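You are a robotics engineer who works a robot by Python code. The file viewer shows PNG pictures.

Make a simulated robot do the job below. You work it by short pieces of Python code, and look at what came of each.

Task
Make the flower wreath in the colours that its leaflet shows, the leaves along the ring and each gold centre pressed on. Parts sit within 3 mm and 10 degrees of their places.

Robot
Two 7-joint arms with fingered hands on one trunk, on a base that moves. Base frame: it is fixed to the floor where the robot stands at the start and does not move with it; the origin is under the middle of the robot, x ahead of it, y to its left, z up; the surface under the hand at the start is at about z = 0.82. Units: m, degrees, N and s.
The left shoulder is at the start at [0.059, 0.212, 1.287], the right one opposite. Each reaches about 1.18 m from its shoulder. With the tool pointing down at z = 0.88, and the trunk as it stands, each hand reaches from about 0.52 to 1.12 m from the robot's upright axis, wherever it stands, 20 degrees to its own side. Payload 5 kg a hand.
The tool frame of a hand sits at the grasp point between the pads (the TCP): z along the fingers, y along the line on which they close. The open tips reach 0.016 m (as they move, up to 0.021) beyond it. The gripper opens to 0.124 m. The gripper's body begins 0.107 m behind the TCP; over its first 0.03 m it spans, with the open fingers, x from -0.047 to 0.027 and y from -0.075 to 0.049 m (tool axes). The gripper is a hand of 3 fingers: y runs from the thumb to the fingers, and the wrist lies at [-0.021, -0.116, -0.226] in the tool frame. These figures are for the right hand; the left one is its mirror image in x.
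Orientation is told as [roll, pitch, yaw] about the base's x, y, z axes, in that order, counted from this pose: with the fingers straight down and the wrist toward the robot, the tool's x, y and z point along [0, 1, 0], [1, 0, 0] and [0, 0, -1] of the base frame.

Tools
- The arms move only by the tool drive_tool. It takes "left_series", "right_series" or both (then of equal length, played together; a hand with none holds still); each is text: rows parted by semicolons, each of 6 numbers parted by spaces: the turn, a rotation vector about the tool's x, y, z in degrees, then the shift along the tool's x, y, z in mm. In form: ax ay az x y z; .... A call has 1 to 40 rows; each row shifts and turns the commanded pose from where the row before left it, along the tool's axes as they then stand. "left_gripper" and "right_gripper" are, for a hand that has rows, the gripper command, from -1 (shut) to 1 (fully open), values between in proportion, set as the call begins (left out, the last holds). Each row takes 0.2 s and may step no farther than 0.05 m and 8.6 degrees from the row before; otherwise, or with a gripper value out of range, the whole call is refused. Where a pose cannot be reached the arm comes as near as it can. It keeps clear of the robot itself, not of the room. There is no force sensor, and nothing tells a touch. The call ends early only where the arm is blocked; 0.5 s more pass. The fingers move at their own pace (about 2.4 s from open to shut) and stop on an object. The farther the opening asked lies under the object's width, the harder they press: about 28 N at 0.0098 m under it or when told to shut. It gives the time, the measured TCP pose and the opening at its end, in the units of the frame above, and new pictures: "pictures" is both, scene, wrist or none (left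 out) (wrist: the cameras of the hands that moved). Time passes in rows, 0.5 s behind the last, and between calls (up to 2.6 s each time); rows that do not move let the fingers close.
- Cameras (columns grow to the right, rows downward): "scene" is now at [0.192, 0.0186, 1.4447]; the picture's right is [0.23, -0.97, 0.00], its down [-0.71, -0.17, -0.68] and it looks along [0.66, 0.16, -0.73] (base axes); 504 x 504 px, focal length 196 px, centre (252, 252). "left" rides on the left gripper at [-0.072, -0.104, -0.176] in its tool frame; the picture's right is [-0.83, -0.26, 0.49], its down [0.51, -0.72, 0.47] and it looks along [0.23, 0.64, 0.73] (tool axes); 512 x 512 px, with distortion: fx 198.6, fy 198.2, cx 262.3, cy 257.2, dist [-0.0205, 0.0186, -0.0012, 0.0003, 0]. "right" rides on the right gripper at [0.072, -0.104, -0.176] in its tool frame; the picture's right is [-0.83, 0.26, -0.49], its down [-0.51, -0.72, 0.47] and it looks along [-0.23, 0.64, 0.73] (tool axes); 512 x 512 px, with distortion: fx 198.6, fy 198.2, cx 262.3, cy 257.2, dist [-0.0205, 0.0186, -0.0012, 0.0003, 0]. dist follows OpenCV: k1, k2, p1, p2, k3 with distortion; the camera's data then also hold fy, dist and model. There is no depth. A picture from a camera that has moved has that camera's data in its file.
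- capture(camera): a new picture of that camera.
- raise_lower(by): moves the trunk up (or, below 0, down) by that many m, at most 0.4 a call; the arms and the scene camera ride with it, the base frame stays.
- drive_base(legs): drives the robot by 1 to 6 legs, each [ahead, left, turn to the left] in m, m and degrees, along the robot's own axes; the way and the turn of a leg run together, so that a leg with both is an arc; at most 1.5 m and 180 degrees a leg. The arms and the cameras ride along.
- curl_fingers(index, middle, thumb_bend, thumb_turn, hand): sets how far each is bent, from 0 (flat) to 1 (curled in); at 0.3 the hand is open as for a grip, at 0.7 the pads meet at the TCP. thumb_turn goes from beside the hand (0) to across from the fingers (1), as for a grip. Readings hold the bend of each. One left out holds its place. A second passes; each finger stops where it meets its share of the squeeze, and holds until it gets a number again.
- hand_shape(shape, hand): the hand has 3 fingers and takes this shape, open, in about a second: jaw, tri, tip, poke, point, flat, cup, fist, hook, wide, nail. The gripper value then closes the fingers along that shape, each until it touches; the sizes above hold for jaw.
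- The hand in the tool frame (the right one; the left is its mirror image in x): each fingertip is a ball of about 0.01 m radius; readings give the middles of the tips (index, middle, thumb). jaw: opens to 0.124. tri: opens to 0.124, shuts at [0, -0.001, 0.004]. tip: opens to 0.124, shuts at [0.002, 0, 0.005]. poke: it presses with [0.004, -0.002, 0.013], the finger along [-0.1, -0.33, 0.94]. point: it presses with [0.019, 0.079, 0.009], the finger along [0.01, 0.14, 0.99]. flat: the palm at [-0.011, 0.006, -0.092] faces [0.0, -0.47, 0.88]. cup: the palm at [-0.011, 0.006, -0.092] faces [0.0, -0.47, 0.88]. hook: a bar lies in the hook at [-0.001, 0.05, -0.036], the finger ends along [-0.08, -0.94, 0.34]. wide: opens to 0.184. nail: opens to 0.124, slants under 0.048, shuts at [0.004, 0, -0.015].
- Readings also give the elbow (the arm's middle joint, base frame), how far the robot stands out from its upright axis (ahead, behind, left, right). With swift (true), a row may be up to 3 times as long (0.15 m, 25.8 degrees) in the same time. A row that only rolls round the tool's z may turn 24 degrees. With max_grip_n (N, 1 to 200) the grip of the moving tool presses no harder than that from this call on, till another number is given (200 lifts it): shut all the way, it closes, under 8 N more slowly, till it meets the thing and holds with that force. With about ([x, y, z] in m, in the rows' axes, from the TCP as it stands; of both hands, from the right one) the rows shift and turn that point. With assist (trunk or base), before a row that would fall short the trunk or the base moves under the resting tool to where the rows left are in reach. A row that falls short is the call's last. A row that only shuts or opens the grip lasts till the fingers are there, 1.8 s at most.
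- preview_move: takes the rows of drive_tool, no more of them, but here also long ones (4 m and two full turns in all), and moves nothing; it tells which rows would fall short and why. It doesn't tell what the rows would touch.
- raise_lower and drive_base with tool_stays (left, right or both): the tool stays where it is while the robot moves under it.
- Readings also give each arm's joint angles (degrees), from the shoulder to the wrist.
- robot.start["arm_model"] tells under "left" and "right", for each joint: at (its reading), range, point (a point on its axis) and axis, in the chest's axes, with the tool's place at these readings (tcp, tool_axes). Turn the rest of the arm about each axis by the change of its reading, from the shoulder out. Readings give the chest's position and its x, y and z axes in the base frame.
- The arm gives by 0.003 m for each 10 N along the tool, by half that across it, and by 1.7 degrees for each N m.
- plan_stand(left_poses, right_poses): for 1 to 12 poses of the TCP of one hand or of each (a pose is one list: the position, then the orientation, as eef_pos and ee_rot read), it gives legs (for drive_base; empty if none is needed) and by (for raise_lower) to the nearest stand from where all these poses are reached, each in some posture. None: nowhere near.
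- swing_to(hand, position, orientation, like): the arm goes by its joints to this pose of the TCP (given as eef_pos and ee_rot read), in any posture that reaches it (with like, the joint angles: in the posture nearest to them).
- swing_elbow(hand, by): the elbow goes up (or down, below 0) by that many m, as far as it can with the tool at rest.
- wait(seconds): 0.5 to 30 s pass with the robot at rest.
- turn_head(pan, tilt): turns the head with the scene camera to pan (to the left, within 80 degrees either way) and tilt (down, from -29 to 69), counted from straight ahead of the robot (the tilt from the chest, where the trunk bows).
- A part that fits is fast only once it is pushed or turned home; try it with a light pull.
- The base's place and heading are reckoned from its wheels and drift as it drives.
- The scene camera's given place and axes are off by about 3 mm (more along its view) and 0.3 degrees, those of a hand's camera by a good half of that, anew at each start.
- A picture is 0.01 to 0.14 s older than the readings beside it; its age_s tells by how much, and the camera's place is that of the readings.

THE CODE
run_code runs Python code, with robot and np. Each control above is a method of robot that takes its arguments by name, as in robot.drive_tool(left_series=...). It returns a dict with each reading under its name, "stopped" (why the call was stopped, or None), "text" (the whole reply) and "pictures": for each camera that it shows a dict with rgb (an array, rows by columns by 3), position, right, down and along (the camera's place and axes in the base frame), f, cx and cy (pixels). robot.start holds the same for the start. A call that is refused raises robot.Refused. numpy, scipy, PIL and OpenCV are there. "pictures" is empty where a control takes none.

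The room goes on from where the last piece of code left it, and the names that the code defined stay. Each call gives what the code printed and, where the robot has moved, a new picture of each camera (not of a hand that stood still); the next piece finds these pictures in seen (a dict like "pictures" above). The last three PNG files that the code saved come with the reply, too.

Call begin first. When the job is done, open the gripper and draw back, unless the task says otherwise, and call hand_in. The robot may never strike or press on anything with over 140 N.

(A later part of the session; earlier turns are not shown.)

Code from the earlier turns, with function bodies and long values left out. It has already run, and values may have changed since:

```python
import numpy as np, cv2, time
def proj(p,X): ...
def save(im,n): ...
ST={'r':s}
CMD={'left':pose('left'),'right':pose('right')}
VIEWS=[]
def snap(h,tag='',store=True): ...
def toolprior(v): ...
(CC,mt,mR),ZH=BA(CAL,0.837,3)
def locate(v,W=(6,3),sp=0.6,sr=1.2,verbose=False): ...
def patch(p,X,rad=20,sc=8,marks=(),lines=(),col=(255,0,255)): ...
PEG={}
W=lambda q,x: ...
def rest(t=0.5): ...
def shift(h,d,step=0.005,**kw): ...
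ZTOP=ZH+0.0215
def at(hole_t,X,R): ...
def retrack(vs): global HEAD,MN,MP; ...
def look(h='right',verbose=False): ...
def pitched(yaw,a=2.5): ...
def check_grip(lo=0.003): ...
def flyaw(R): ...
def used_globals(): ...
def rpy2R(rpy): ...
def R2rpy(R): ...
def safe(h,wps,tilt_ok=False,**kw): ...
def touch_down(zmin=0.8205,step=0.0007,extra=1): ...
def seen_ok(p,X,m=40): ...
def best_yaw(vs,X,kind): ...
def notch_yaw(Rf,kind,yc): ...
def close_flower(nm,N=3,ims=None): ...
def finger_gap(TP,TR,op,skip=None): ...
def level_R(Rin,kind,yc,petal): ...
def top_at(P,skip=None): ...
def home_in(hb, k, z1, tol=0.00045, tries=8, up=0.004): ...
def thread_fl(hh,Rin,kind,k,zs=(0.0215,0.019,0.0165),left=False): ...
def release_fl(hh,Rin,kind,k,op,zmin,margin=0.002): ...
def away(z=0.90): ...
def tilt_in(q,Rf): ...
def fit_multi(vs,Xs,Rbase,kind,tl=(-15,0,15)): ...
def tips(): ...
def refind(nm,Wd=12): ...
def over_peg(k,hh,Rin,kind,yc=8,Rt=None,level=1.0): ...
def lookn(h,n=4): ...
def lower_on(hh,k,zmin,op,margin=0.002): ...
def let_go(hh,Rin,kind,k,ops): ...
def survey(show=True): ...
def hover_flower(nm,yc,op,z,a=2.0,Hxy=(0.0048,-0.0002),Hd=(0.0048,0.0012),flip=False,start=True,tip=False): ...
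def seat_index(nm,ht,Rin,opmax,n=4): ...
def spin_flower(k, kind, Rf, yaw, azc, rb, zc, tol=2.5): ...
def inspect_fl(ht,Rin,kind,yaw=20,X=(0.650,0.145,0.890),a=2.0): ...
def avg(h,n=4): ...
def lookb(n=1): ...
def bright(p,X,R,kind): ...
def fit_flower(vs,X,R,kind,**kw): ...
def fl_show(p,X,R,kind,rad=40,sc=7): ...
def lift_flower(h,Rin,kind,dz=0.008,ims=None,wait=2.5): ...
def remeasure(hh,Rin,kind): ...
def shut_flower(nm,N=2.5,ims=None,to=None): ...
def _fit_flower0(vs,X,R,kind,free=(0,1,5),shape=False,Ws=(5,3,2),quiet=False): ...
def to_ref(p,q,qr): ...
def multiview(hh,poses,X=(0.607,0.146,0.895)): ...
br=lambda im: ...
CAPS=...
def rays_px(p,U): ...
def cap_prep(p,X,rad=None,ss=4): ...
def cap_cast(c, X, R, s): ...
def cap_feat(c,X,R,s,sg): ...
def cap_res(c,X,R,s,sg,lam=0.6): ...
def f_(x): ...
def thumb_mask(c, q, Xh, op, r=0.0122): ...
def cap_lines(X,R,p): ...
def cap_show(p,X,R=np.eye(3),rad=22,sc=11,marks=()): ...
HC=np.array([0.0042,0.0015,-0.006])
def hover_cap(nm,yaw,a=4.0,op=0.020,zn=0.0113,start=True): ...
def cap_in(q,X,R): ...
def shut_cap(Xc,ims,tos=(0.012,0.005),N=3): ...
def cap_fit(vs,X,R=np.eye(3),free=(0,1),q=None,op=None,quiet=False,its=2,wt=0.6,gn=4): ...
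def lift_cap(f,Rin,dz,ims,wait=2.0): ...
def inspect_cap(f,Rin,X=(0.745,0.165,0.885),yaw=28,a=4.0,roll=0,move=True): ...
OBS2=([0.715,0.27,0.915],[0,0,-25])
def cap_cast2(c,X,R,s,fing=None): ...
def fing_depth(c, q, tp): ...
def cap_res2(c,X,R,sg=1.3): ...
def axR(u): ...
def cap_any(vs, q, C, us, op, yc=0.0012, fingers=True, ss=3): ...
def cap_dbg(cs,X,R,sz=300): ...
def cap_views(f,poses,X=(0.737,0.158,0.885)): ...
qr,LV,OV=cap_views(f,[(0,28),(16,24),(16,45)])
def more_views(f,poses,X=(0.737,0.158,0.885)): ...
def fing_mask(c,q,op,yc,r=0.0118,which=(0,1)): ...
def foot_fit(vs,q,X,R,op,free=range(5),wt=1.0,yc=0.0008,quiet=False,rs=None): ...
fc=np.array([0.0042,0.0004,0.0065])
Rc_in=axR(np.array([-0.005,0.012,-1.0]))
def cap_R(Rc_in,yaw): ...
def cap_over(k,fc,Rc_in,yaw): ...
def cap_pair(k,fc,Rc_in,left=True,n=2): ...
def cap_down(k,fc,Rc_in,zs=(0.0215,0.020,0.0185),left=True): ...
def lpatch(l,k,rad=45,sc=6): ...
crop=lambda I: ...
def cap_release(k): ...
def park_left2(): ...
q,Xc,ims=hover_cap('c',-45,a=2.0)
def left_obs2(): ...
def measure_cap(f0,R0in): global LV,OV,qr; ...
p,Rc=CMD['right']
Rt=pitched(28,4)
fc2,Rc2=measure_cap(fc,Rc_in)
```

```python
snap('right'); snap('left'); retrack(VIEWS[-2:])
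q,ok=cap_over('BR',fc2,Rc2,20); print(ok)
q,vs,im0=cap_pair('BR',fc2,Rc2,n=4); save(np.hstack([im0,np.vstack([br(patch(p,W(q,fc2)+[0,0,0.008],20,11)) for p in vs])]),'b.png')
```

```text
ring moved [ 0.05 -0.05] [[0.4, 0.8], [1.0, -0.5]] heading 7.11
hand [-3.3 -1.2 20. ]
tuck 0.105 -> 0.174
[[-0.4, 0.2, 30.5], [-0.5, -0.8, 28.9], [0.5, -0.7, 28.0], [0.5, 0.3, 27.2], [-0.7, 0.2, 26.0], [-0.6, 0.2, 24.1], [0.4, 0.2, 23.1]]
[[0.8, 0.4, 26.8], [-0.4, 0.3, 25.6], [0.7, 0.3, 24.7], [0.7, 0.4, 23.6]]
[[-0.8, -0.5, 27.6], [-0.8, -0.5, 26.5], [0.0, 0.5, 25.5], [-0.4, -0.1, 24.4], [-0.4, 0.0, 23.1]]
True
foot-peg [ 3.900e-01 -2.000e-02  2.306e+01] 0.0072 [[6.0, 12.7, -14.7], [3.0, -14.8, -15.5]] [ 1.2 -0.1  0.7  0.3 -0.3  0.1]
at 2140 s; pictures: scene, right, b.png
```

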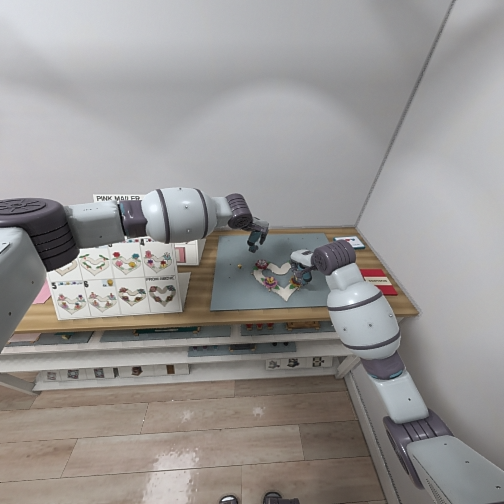

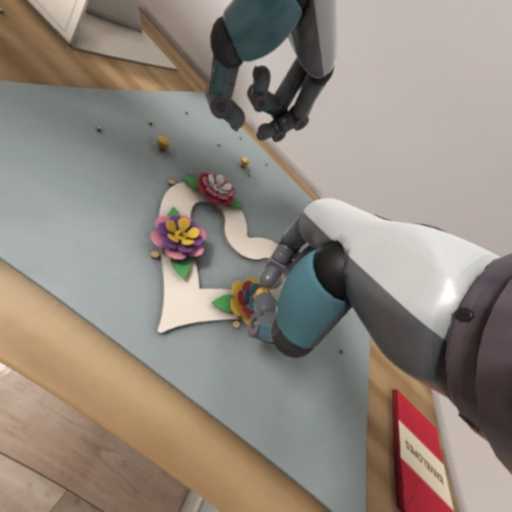

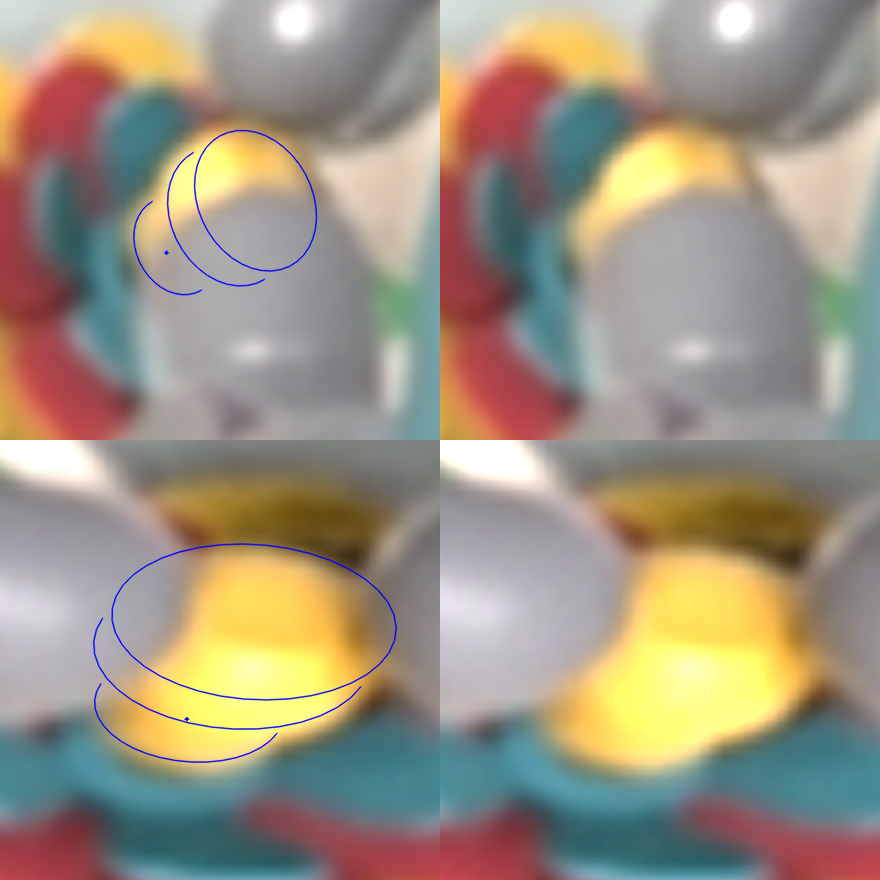

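```python
def cap_seat(k,fc,Rin,left=True,over=0.0030):
    q=look(); z0=W(q,fc)[2]; c0=CMD['right'][0][2]; ims=[]; f0=tips().copy()
    for i in range(13):
        shift('right',[0,0,-0.001],0.001); rest()
        q=lookn('right',2); X=W(q,fc); lag=(X[2]-z0)-(CMD['right'][0][2]-c0); h=X[2]-ZH
        print('foot',((X-PEG[k])*1000).round(2).tolist(),'lag %.1f'%(lag*1000),ST['r']['right_opening'],(tips()-f0).round(1).tolist(),round(q['med'],2))
        last=lag>over or h<0.0148 or (h>0.0195 and lag>0.0019) or ST['r']['right_opening']>0.0105
        if i%3==0 or last: ims.append(np.vstack([cap_show(p,X,q['TR']@Rin,20,11,marks=[np.r_[PEG[k][:2],ZTOP]]) for p in [q]+([lookn('left',2)] if left else [])]))
        if last: break
    save(np.hstack(ims[-4:]),'a.png'); return h,lag
h,lag=cap_seat('BR',fc2,Rc2)
```

```text
foot [0.19, -0.01, 22.16] lag 0.1 0.0072 [[0.0, 0.0, 0.0], [0.0, 0.0, 0.0]] 0.06
foot [0.09, -0.02, 21.11] lag 0.0 0.0072 [[0.0, 0.0, 0.0], [0.0, 0.0, 0.0]] 0.05
foot [0.15, -0.01, 20.08] lag 0.0 0.0072 [[0.0, 0.0, 0.0], [0.0, 0.0, 0.0]] 0.06
foot [0.19, -0.05, 18.98] lag -0.1 0.0072 [[0.0, 0.0, 0.0], [0.0, 0.0, 0.0]] 0.06
foot [0.16, -0.01, 17.91] lag -0.2 0.0072 [[0.0, 0.0, 0.0], [0.0, 0.0, 0.0]] 0.05
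foot [0.04, -0.01, 17.06] lag -0.0 0.0072 [[0.0, 0.0, 0.0], [0.0, 0.0, 0.0]] 0.05
foot [0.04, -0.01, 16.5] lag 0.4 0.0081 [[0.0, 0.0, 0.0], [-0.5, -0.3, -2.9]] 0.05
foot [-0.0, -0.02, 16.21] lag 1.1 0.0083 [[0.0, 2.1, 0.2], [-0.5, -0.3, -2.9]] 0.06
foot [0.0, 0.12, 16.05] lag 2.0 0.0084 [[0.0, 2.1, 0.2], [-0.5, -0.3, -2.9]] 0.06
foot [-0.06, 0.36, 15.64] lag 2.6 0.0087 [[0.0, 2.1, 0.2], [-0.5, -0.3, -2.9]] 0.06
foot [-0.16, 0.24, 15.32] lag 3.3 0.009 [[0.0, 2.1, 0.2], [-0.5, -0.3, -2.9]] 0.06
at 2151 s; pictures: scene, right, a.png
```

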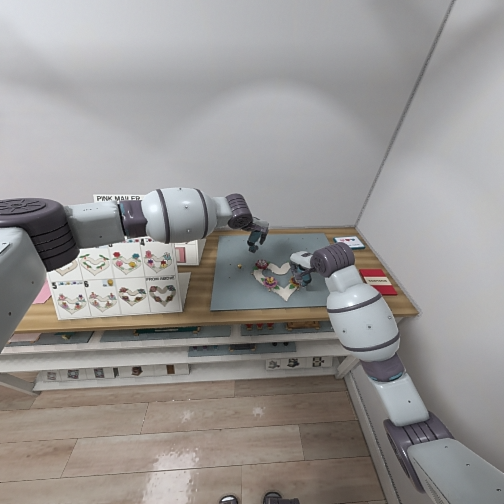

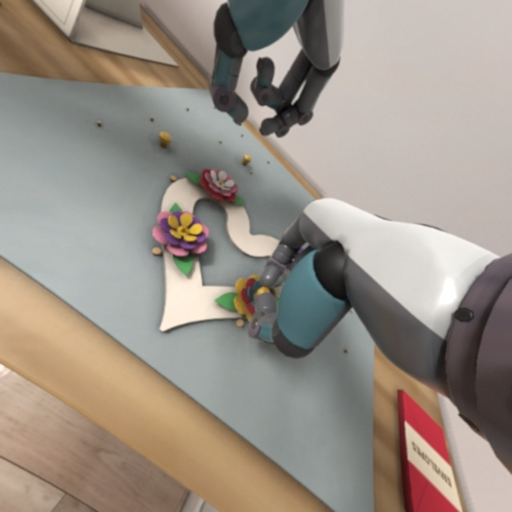

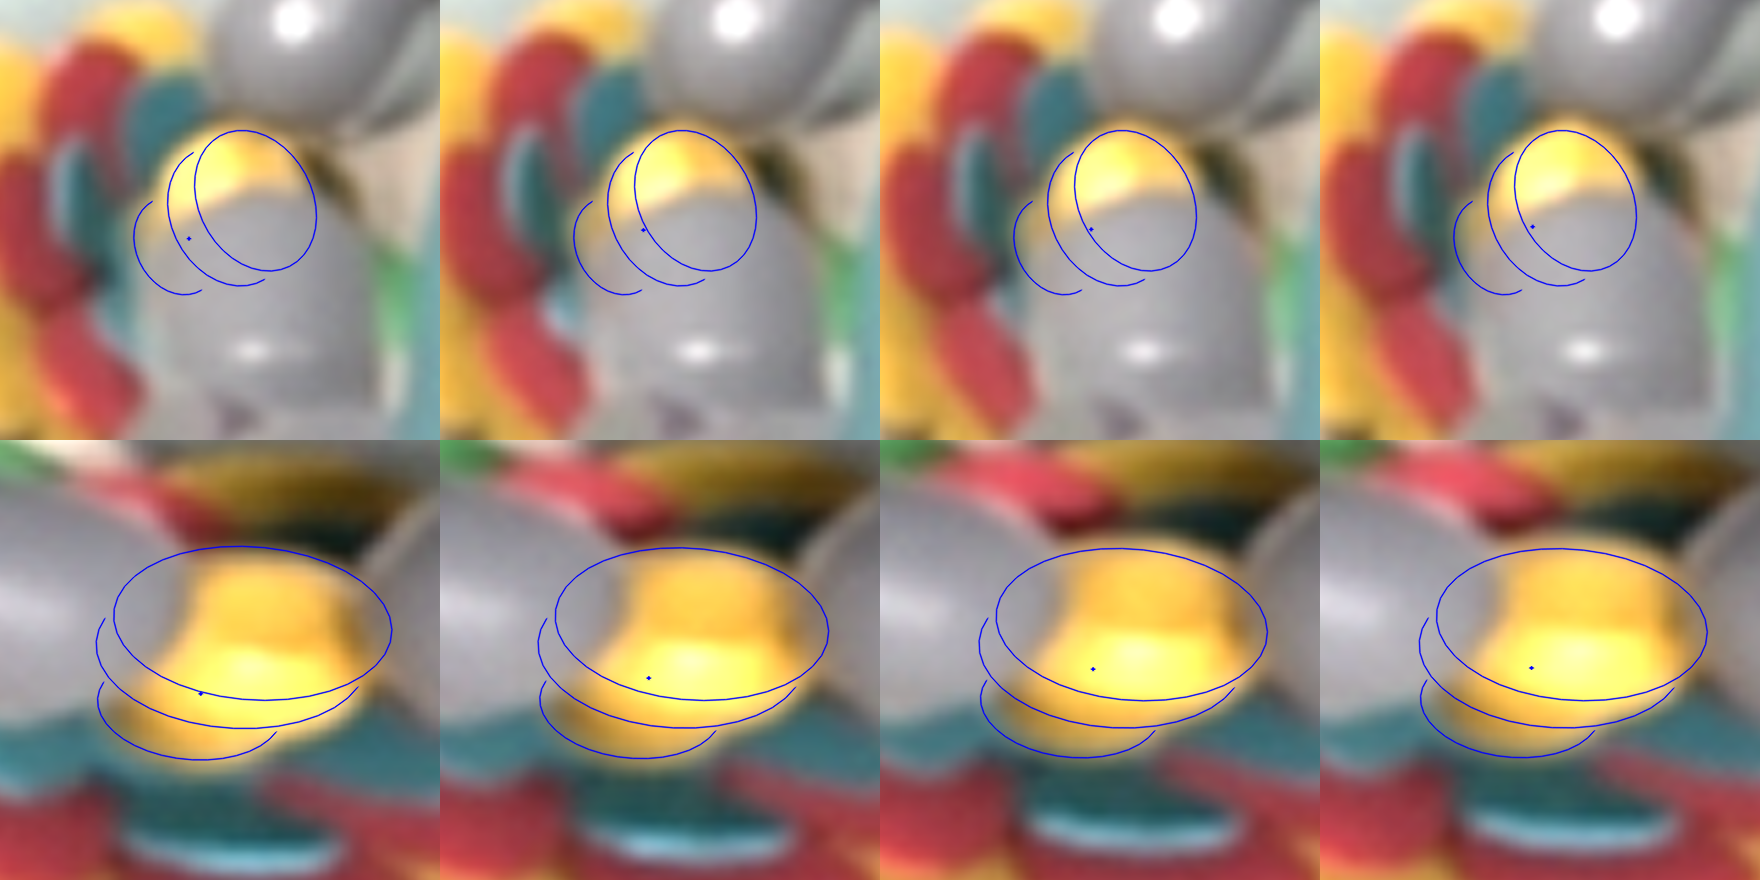

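```python
def pull_test(k,fc,lag,cam='left',up=0.003):
    shift('right',[0,0,lag],0.001); rest(); A=lookn(cam,3); qa=look()
    shift('right',[0,0,up],0.001); rest(); B=lookn(cam,3); qb=locate(snap('right'))
    print('hand rise (readings) %.1f'%((toolprior(qb)[0][2]-toolprior(qa)[0][2])*1000),'ring fit med',round(qa['med'],2),round(qb['med'],2),ST['r']['right_opening'])
    u,v=proj(A,PEG[k]+[0,0,0.012])[0].round().astype(int); u=int(np.clip(u,70,442)); v=int(np.clip(v,70,442))
    crop=lambda I:cv2.resize(np.clip(I[v-70:v+70,u-70:u+70],0,255).astype(np.uint8),None,fx=4.5,fy=4.5,interpolation=cv2.INTER_CUBIC)
    a,b=A['rgb'].astype(float),B['rgb'].astype(float); save(np.hstack([crop(a*1.2),crop(b*1.2),crop(128+2*(b-a))]),'b.png')
    shift('right',[0,0,-up-0.0005],0.001); rest()
pull_test('BR',fc2,lag)
```

```text
hand rise (readings) 1.4 ring fit med 0.06 0.11 0.0068
at 2155 s; pictures: scene, b.png
```

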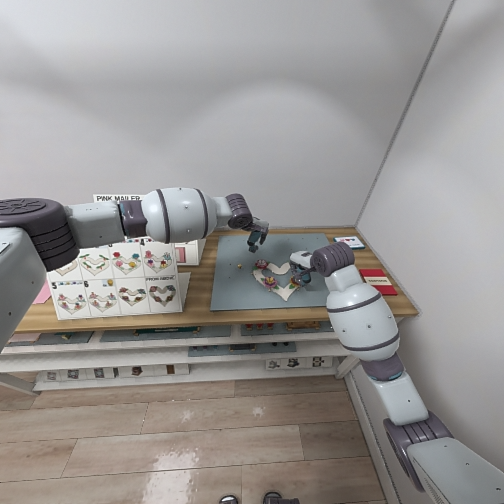

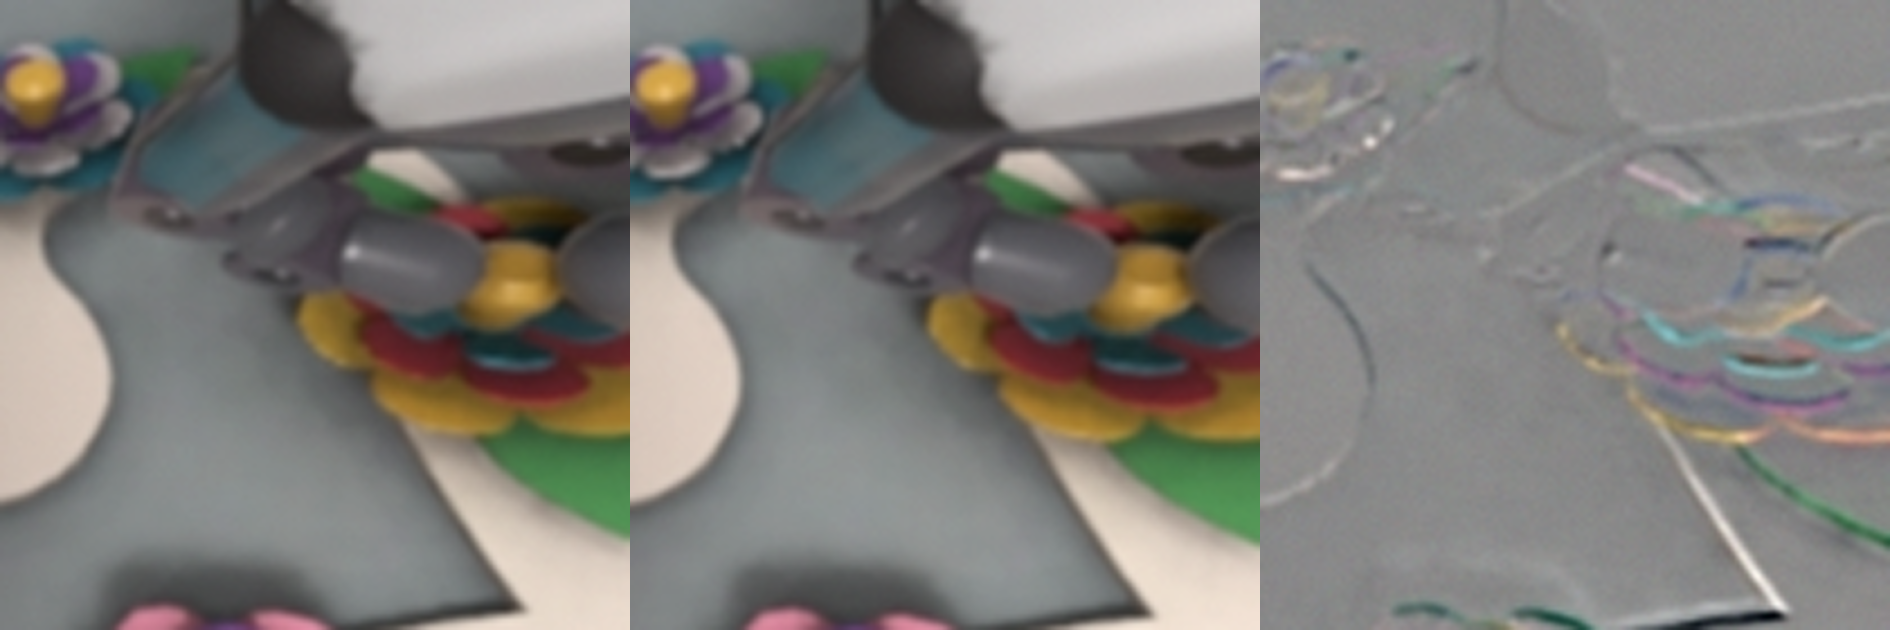

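```python
pull_test('BR',fc2,0.0005,up=0.0065)
```

```text
hand rise (readings) 4.0 ring fit med 0.09 0.16 0.0067
at 2160 s; pictures: scene, b.png
```

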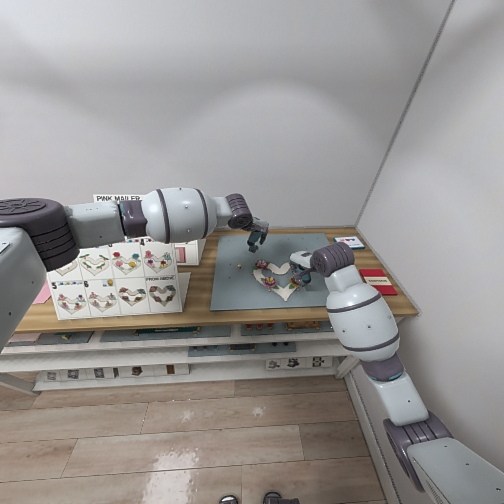

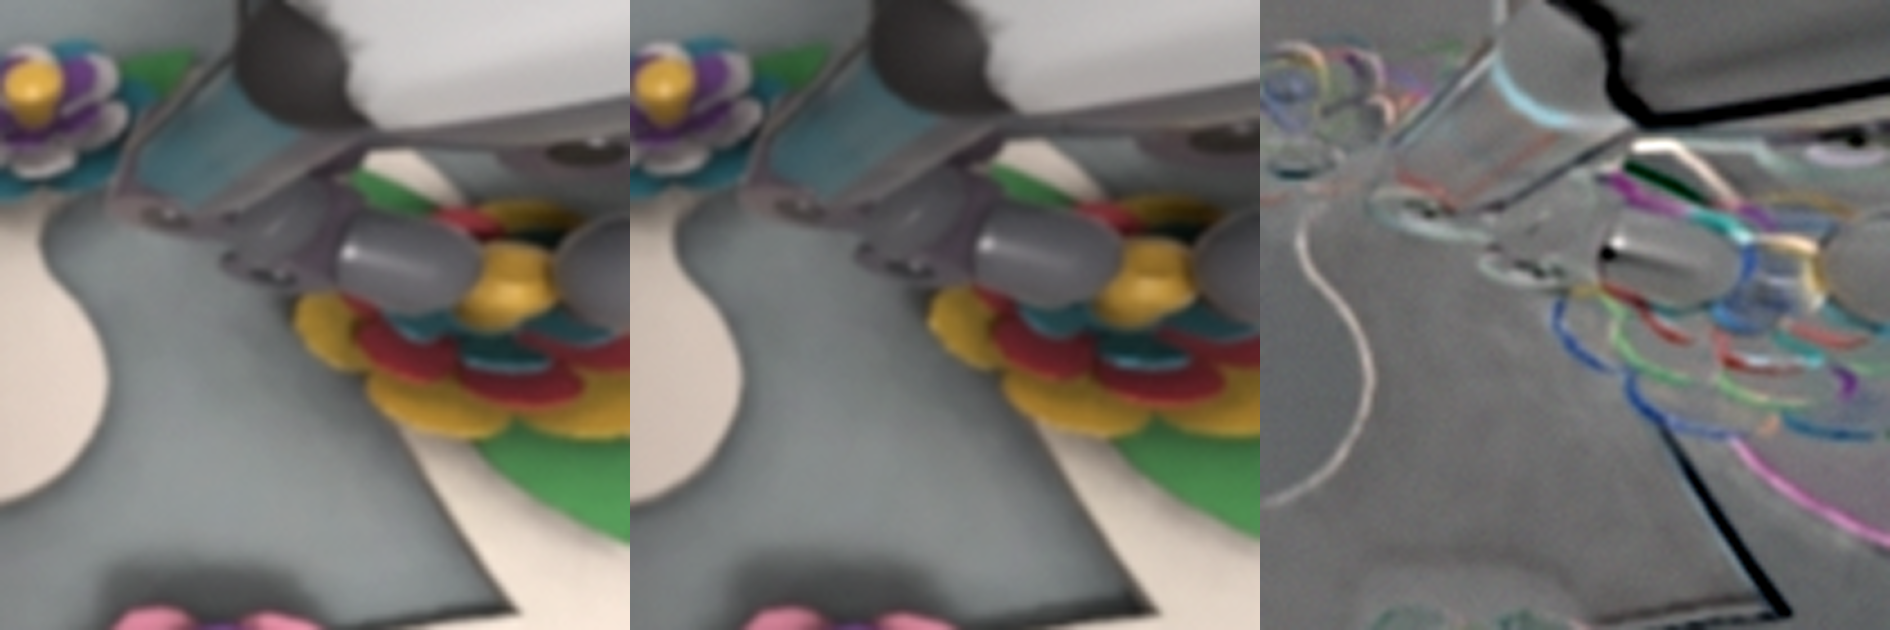

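```python
cap_release('BR')
snap('right'); snap('left'); retrack(VIEWS[-2:])
park_left2()
Rt=pitched(40,2.0)
safe('right',[([0.70,0.18,0.915],Rt,0.04),([0.79,0.275,0.91],Rt,0.04)],quiet=True)
q,Xc,ims=hover_cap('b',40,a=2.0)
```

```text
op 0.0213
  !! fit right 159 0.11 [ 0.8 -1.4  0.4 -0.1  0.2  3.1]
ring after lift 159 0.11 [ 0.8 -1.4  0.4 -0.1  0.2  3.1]
ring moved [-0.34 -0.3 ] [[-0.6, 2.0], [-0.0, 1.2]] heading 6.79
right at [0.8004, 0.2804, 0.8845] [0.3, -1.9, 39.9] op 0.0209 j [68.3, 13.1, -28.3, 74.4, 36.6, -71.9, -8.4] gaps 0.241 0.087 0.206
cap foot [799.16 283.06 829.3 ] lean x/y deg [0. 0.] rms 2.0 sd [0.08 0.06]
0 axis in tool [ 4.  -0.8] nail h 35.1 rms 5.7 | 0 axis in tool [5.3 2.6] nail h 26.0 rms 2.2 | 0 axis in tool [4.8 1.4] nail h 19.5 rms 2.4 | 0 axis in tool [4.  0.9] nail h 17.3 rms 2.6 | 0 axis in tool [4.7 1.4] nail h 13.6 rms 2.3 | 0 axis in tool [3.8 3. ] nail h 12.8 rms 2.4 | 
 0.0209 [0.7996, 0.2788, 0.8359] [[5.3, 21.2, -14.3], [3.1, -21.0, -15.3]]
at 2187 s; pictures: scene, right, left, a.png
```

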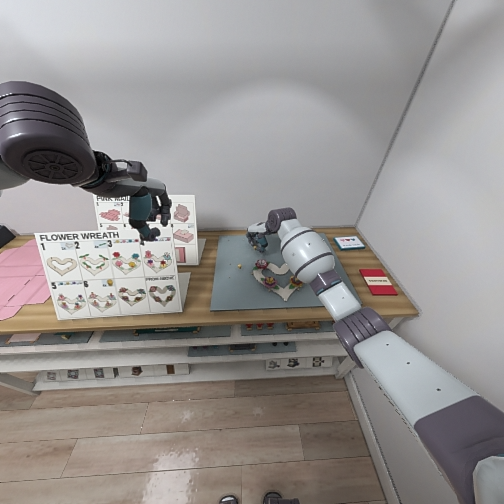

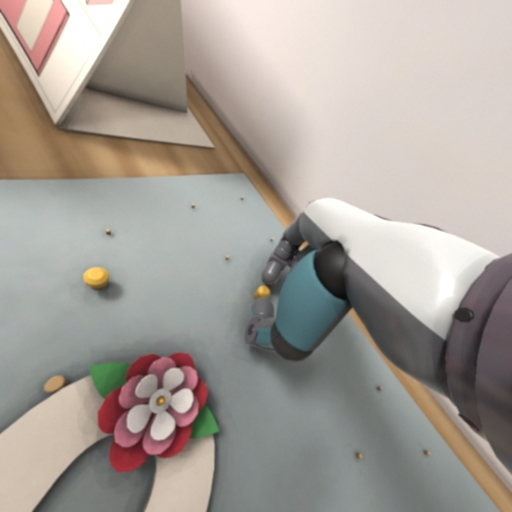

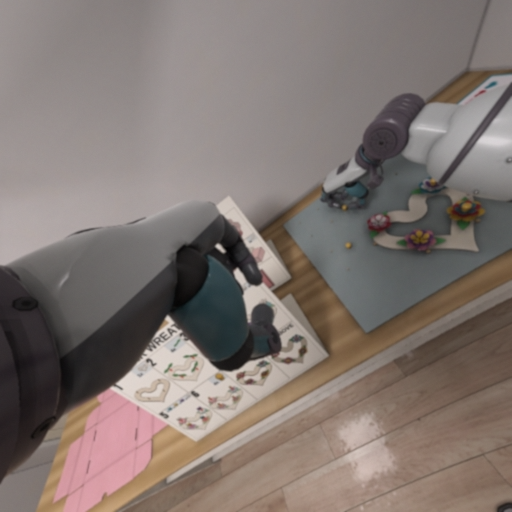

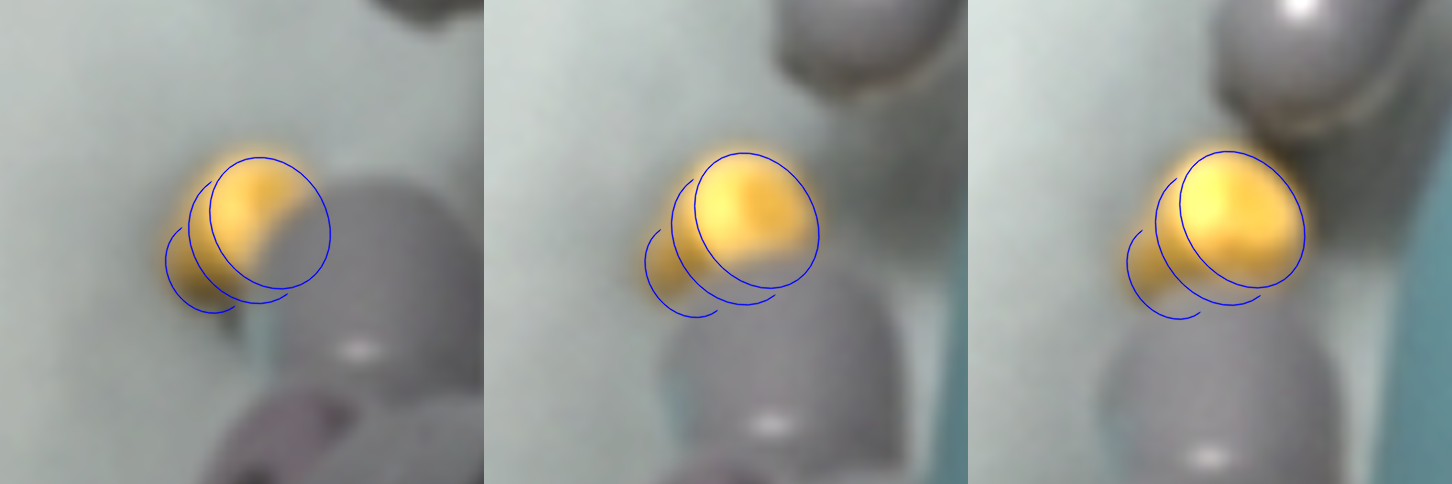

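```python
def recentre(Xc,zn=0.0113,n=3,HCy=0.0011):
    for i in range(n):
        q=lookb(3); Xc,_=cap_fit([q],Xc,q=q,op=ST['r']['right_opening'],quiet=True); H=np.r_[HC[0],HCy,HC[2]]; d=Xc-W(q,H)
        print(q['n'],'axis in tool',(q['TR'].T@(Xc+[0,0,-d[2]]-q['TP'])*1000).round(1)[:2],'nail h',round(-d[2]*1000,1),'cmd z',CMD['right'][0][2].round(4))
        if np.linalg.norm(d[:2])<0.0007 and abs(d[2]+zn)<0.0009 or i==n-1: break
        shift('right',[0.7*d[0],0.7*d[1],0.6*(d[2]+zn)],0.002); rest()
    ims[:]=[cap_show(q,Xc)]; save(ims[0],'a.png'); return Xc
Xc=recentre(Xc)
```

```text
0 axis in tool [3.8 3. ] nail h 12.8 cmd z 0.8351
0 axis in tool [4.4 0.7] nail h 10.2 cmd z 0.8342
0 axis in tool [4.6 0.6] nail h 11.2 cmd z 0.8349
at 2189 s; pictures: scene, a.png
```

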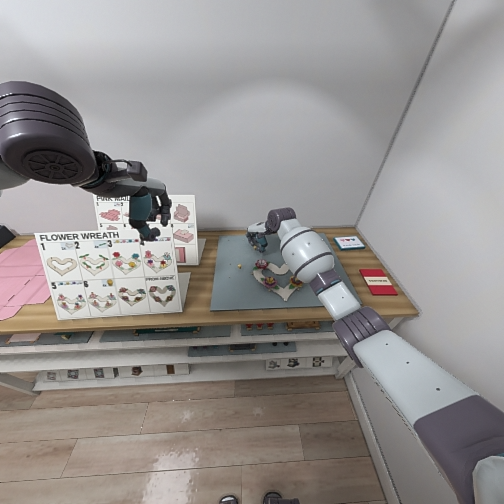

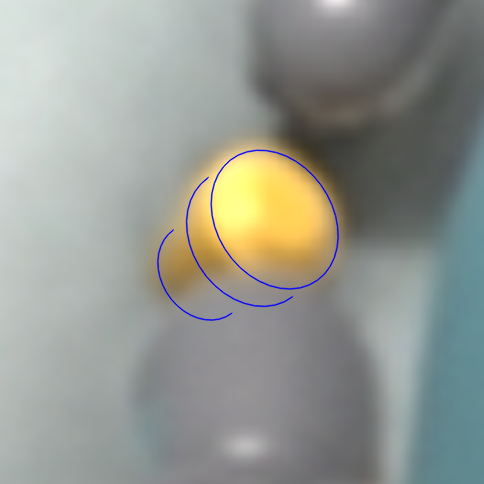

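```python
q,f,Rin=shut_cap(Xc,ims)
q=lift_cap(np.array([0.0042,0.0007,0.0057]),Rc_in,0.005,ims,3.0)
```

```text
cap foot [800.44 284.41 829.34] lean x/y deg [-4.1 -2. ] rms 3.4 sd [0.35 0.15 0.44 0.71]
op 0.0124 [[5.2, 16.5, -14.3], [2.4, -17.0, -16.9]] foot in tool [4.2 1.2 5.1] head in tool [ 4.5  0.7 -6.8] lean [-4.4  1.1]
cap foot [800.39 284.71 829.33] lean x/y deg [-4.4 -4.1] rms 3.8 sd [0.5  0.2  0.69 1.19]
op 0.0082 [[7.2, 12.4, -15.1], [2.7, -15.0, -16.7]] foot in tool [4.3 1.4 5.6] head in tool [ 4.3  0.6 -6.4] lean [-6.  -0.3]
cap foot [798.19 284.1  833.61] lean x/y deg [4.9 1. ] rms 2.8 sd [0.29 0.17 0.47 0.94]
op 0.0081 head in tool [ 4.1  1.  -6.3] foot [ 4.6 -0.4  5.6] lean [ 4.4 -2.4]
at 2199 s; pictures: scene, right, a.png
```

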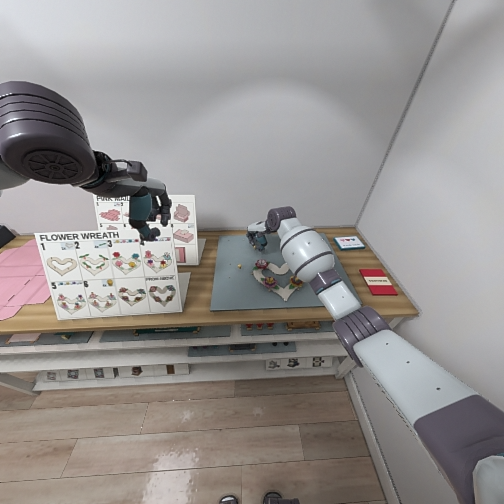

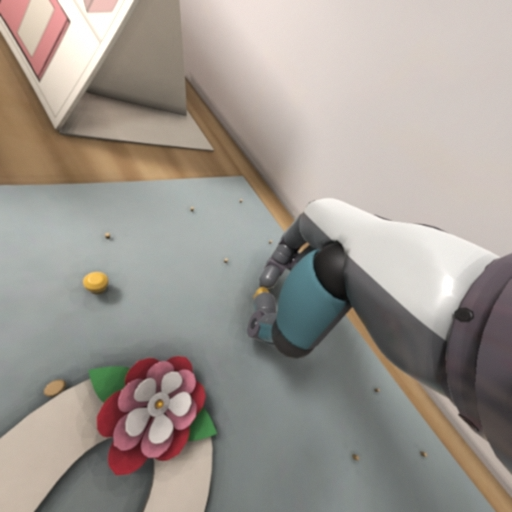

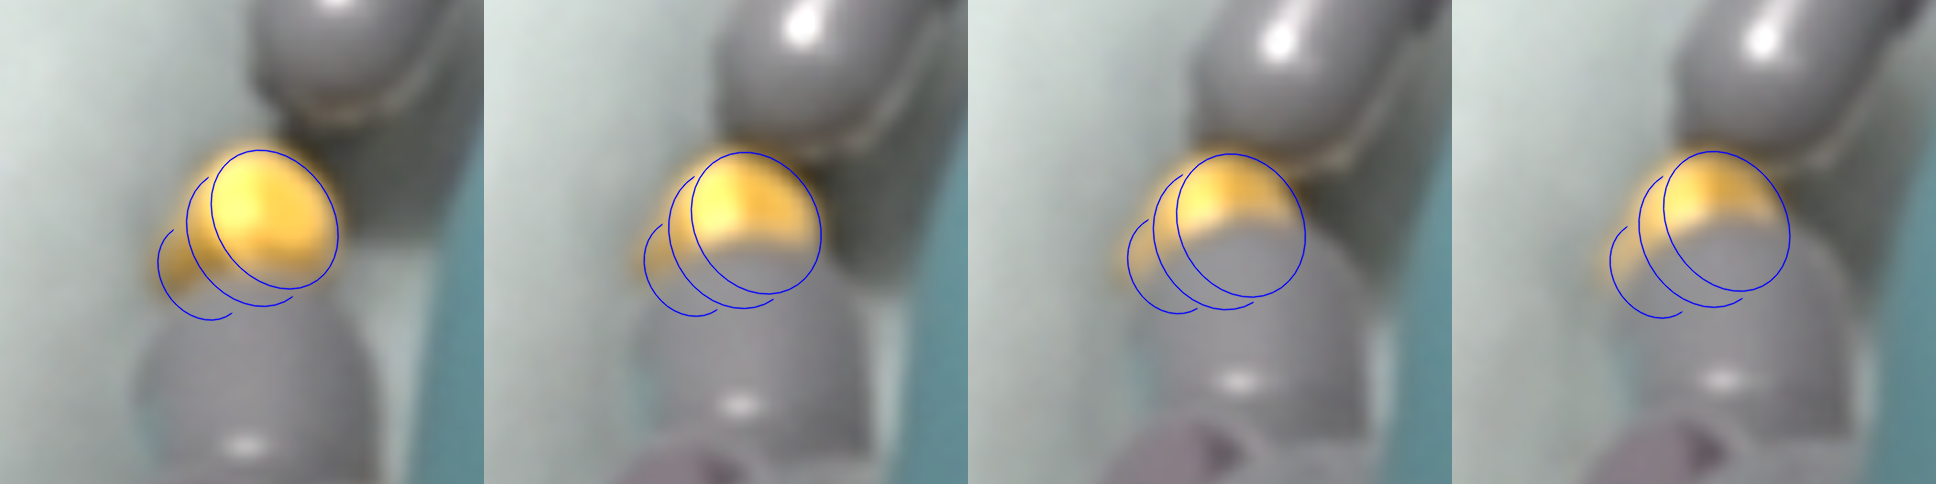

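```python
p,Rc=CMD['right']; Rt=pitched(28,4)
safe('right',[(np.r_[p[:2],0.865],Rc,0.008),(np.r_[p[:2],0.895],Rc,0.015),(at(fc,(0.765,0.15,0.889),Rt),Rt,0.025)],quiet=True); check_grip(0.0045)
left_obs2()
fc3,Rc3=measure_cap(fc,Rc_in); print(fc3)
```

```text
left at [0.7156, 0.2686, 0.9152] [0.2, 0.0, -25.0] op 0.0233 j [107.0, 25.3, -99.1, 87.6, 60.2, -48.3, 42.9] gaps 0.151 0.217 0.034
16 2 153 165 0.08 0.07 0.0074 [[7.2, 12.4, -15.1], [3.4, -14.8, -16.2]]
16 32 166 165 0.08 0.08 0.006 [[5.0, 12.7, -14.1], [1.8, -14.0, -16.7]]
16 62 182 166 0.09 0.07 0.006 [[5.0, 12.7, -14.1], [1.8, -14.0, -16.7]]
0 32 160 162 0.1 0.07 0.0056 [[5.0, 12.7, -14.1], [2.6, -14.5, -16.0]]
foot in tool [ 4.69 -0.89  6.74] axis [-0.007  0.093 -0.996] drs 0.0 rms 2.1 sd [0.16 0.18 0.21 0.2  0.26]
foot in tool [ 4.65 -0.86  6.83] axis [-0.023  0.101 -0.995] drs 0.0 rms 2.2 sd [0.15 0.15 0.17 0.17 0.23]
[ 0.00466694 -0.00087298  0.00679726]
at 2221 s; pictures: scene, right, left, b.png
```

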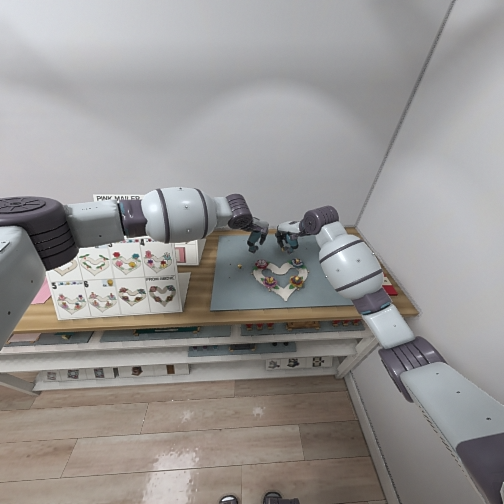

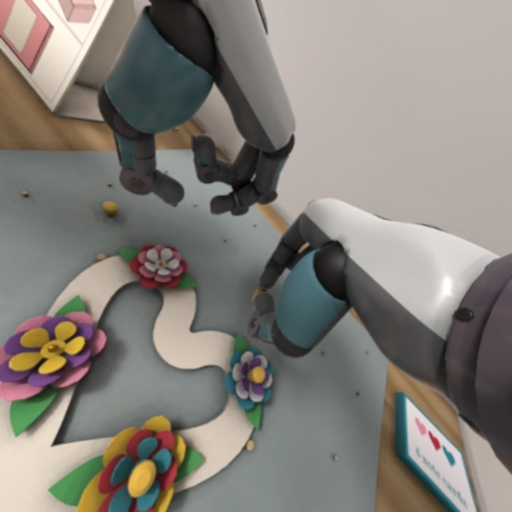

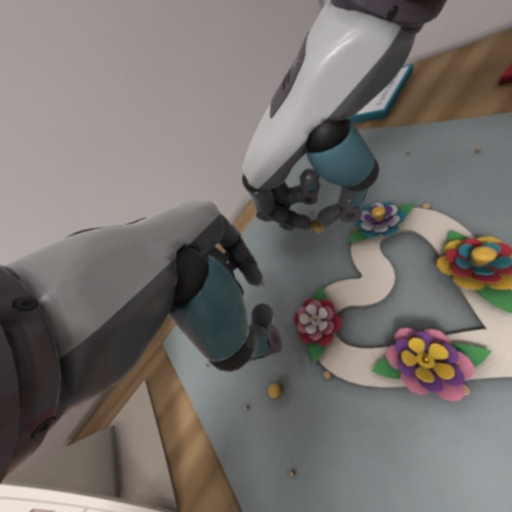

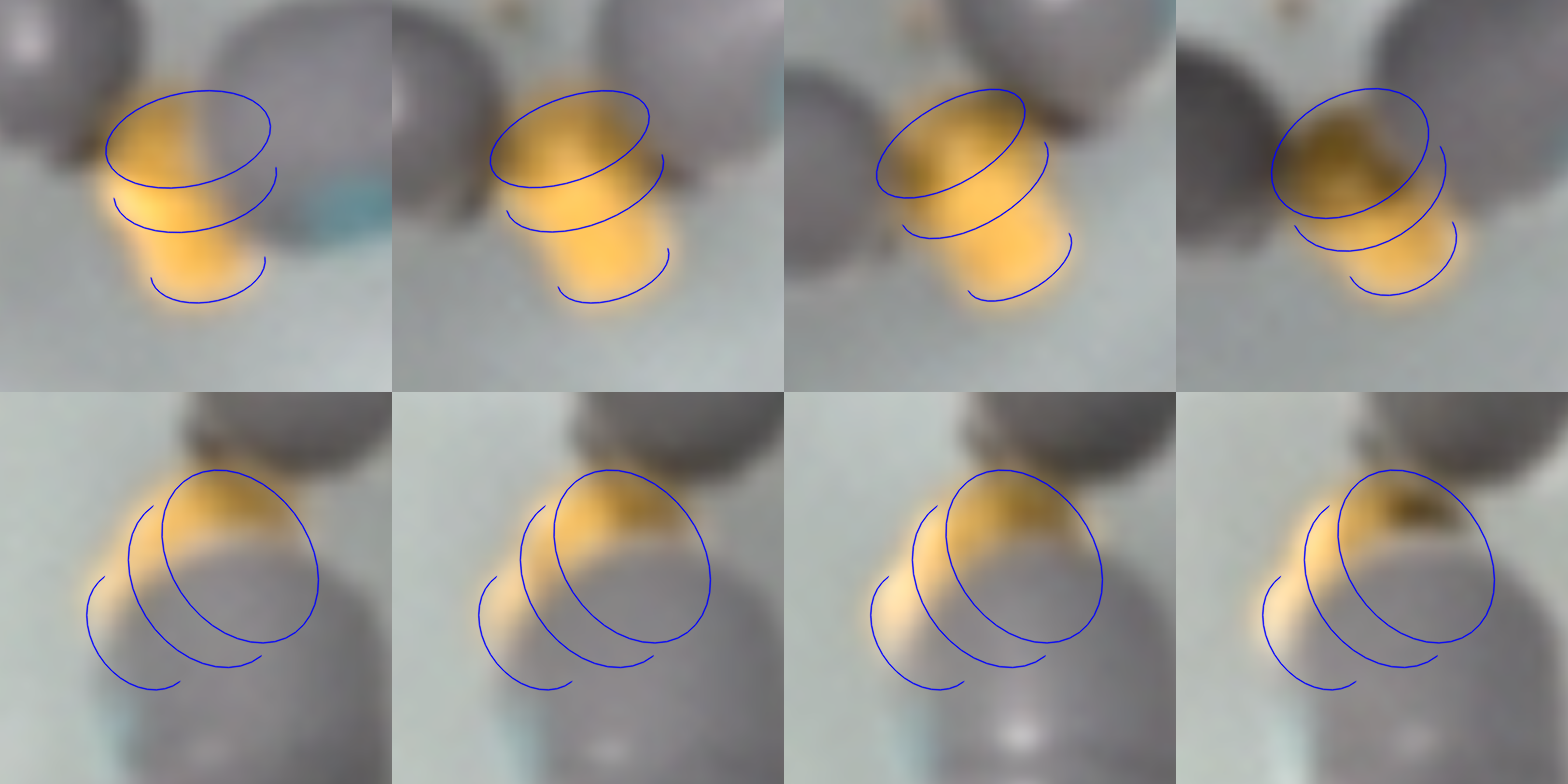

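```python
fc3b,Rc3b=measure_cap(fc3,Rc3); print(fc3b)
```

```text
16 2 154 161 0.08 0.07 0.0056 [[5.0, 12.7, -14.1], [2.6, -14.5, -16.0]]
16 32 165 165 0.08 0.07 0.0057 [[6.7, 12.6, -14.2], [2.6, -14.5, -16.0]]
16 62 177 164 0.1 0.06 0.0057 [[6.7, 12.6, -14.2], [2.6, -14.5, -16.0]]
0 32 160 162 0.11 0.07 0.0057 [[6.7, 12.6, -14.2], [2.6, -14.5, -16.0]]
foot in tool [ 3.97 -0.45  7.87] axis [ 0.003  0.019 -1.   ] drs 0.0 rms 1.7 sd [0.15 0.19 0.2  0.21 0.21]
foot in tool [ 4.59 -0.62  7.4 ] axis [-0.008  0.037 -0.999] drs 0.0 rms 1.9 sd [0.14 0.14 0.16 0.18 0.21]
[ 0.00434525 -0.00054949  0.00759166]
at 2233 s; pictures: scene, b.png
```

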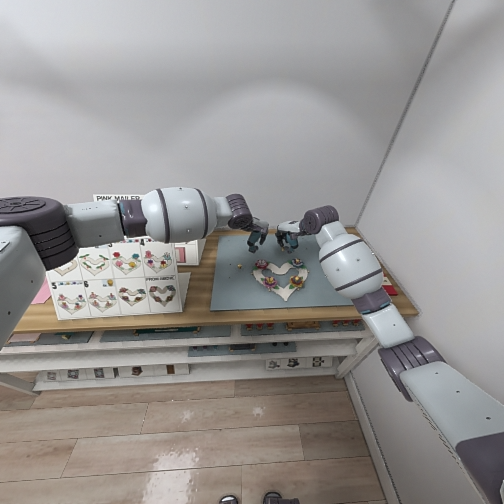

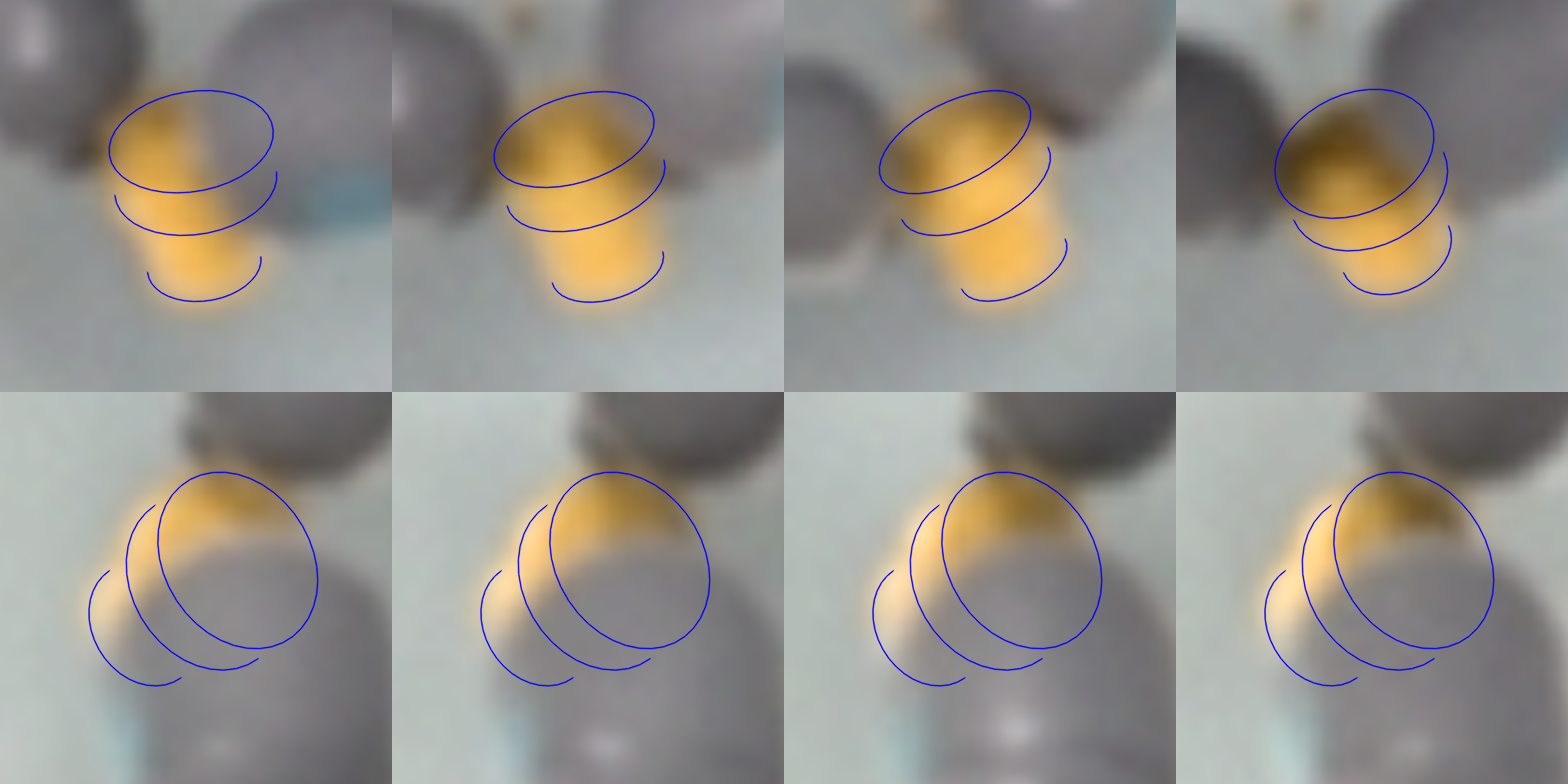

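```python
qa=lookn('right',6); la=lookn('left',6); rest(6.0); qb=lookn('right',6); lb=lookn('left',6); print(ST['r']['right_opening'],tips().round(1).tolist())
res=[]
for a,b in ((qa,la),(qb,lb)):
    X,R=foot_fit([a,b],a,W(a,fc3b),a['TR']@Rc3b,0.0057,free=(0,1,2))
row=[]
for a,b in ((qa,qb),(la,lb)):
    X=W(qa,fc3b)+[0,0,0.008]; b2=dict(a); b2['rgb']=b['rgb']; A_,B_=patch(a,X,14,11).astype(float),patch(b2,X,14,11).astype(float)
    row+=[np.clip(A_*1.4,0,255),np.clip(B_*1.4,0,255),np.clip(128+5*(B_-A_),0,255)]
save(np.hstack(row).astype(np.uint8),'b.png')
```

```text
0.0057 [[6.7, 12.6, -14.2], [2.6, -14.5, -16.0]]
foot in tool [ 5.28 -1.19  6.13] axis [-0.008  0.037 -0.999] drs 0.0 rms 1.7 sd [0.31 0.13 0.41]
foot in tool [ 5.25 -1.18  6.18] axis [-0.008  0.037 -0.999] drs 0.0 rms 1.8 sd [0.33 0.13 0.42]
at 2239 s; pictures: scene, b.png
```

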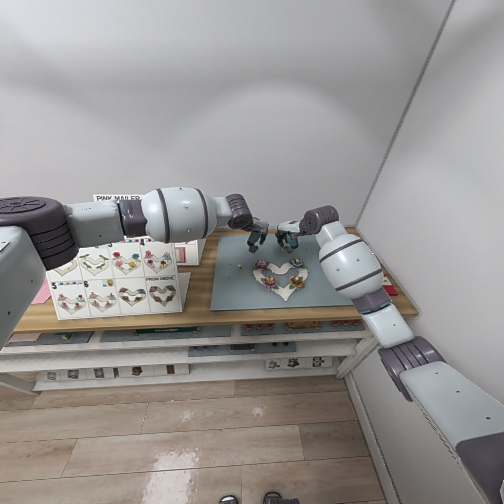

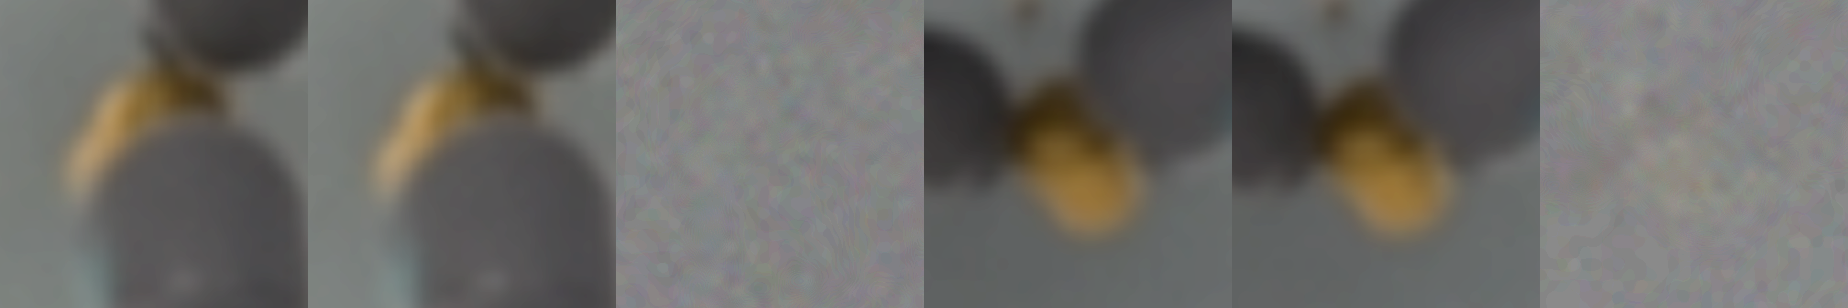

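```python
fc3=np.array([0.00455,-0.00075,0.0071]); Rc3=axR(np.array([-0.01,0.04,-1.0]))
snap('right'); snap('left'); retrack(VIEWS[-2:])
park_left2()
q,ok=cap_over('TL',fc3,Rc3,30); print(ok)
q,vs,im0=cap_pair('TL',fc3,Rc3,left=False,n=4); save(np.hstack([im0,br(patch(q,W(q,fc3)+[0,0,0.008],20,11))]),'b.png')
```

```text
ring moved [0.06 0.04] [[-0.6, -0.2], [0.5, -0.9]] heading 6.84
hand [-0.6 -2.3 30. ]
[[0.2, 0.2, 30.4], [0.1, 0.2, 29.3], [0.1, 0.2, 28.3], [0.1, 0.2, 27.3], [0.1, 0.1, 25.8], [0.1, 0.1, 24.9], [0.0, 0.1, 23.4]]
True
foot-peg [-1.000e-02 -9.000e-02  2.339e+01] 0.0057 [[6.7, 12.6, -14.2], [2.6, -14.5, -16.0]] [-0.3 -0.6 -0.3  0.1 -0.1  0.6]
at 2259 s; pictures: scene, right, left, b.png
```

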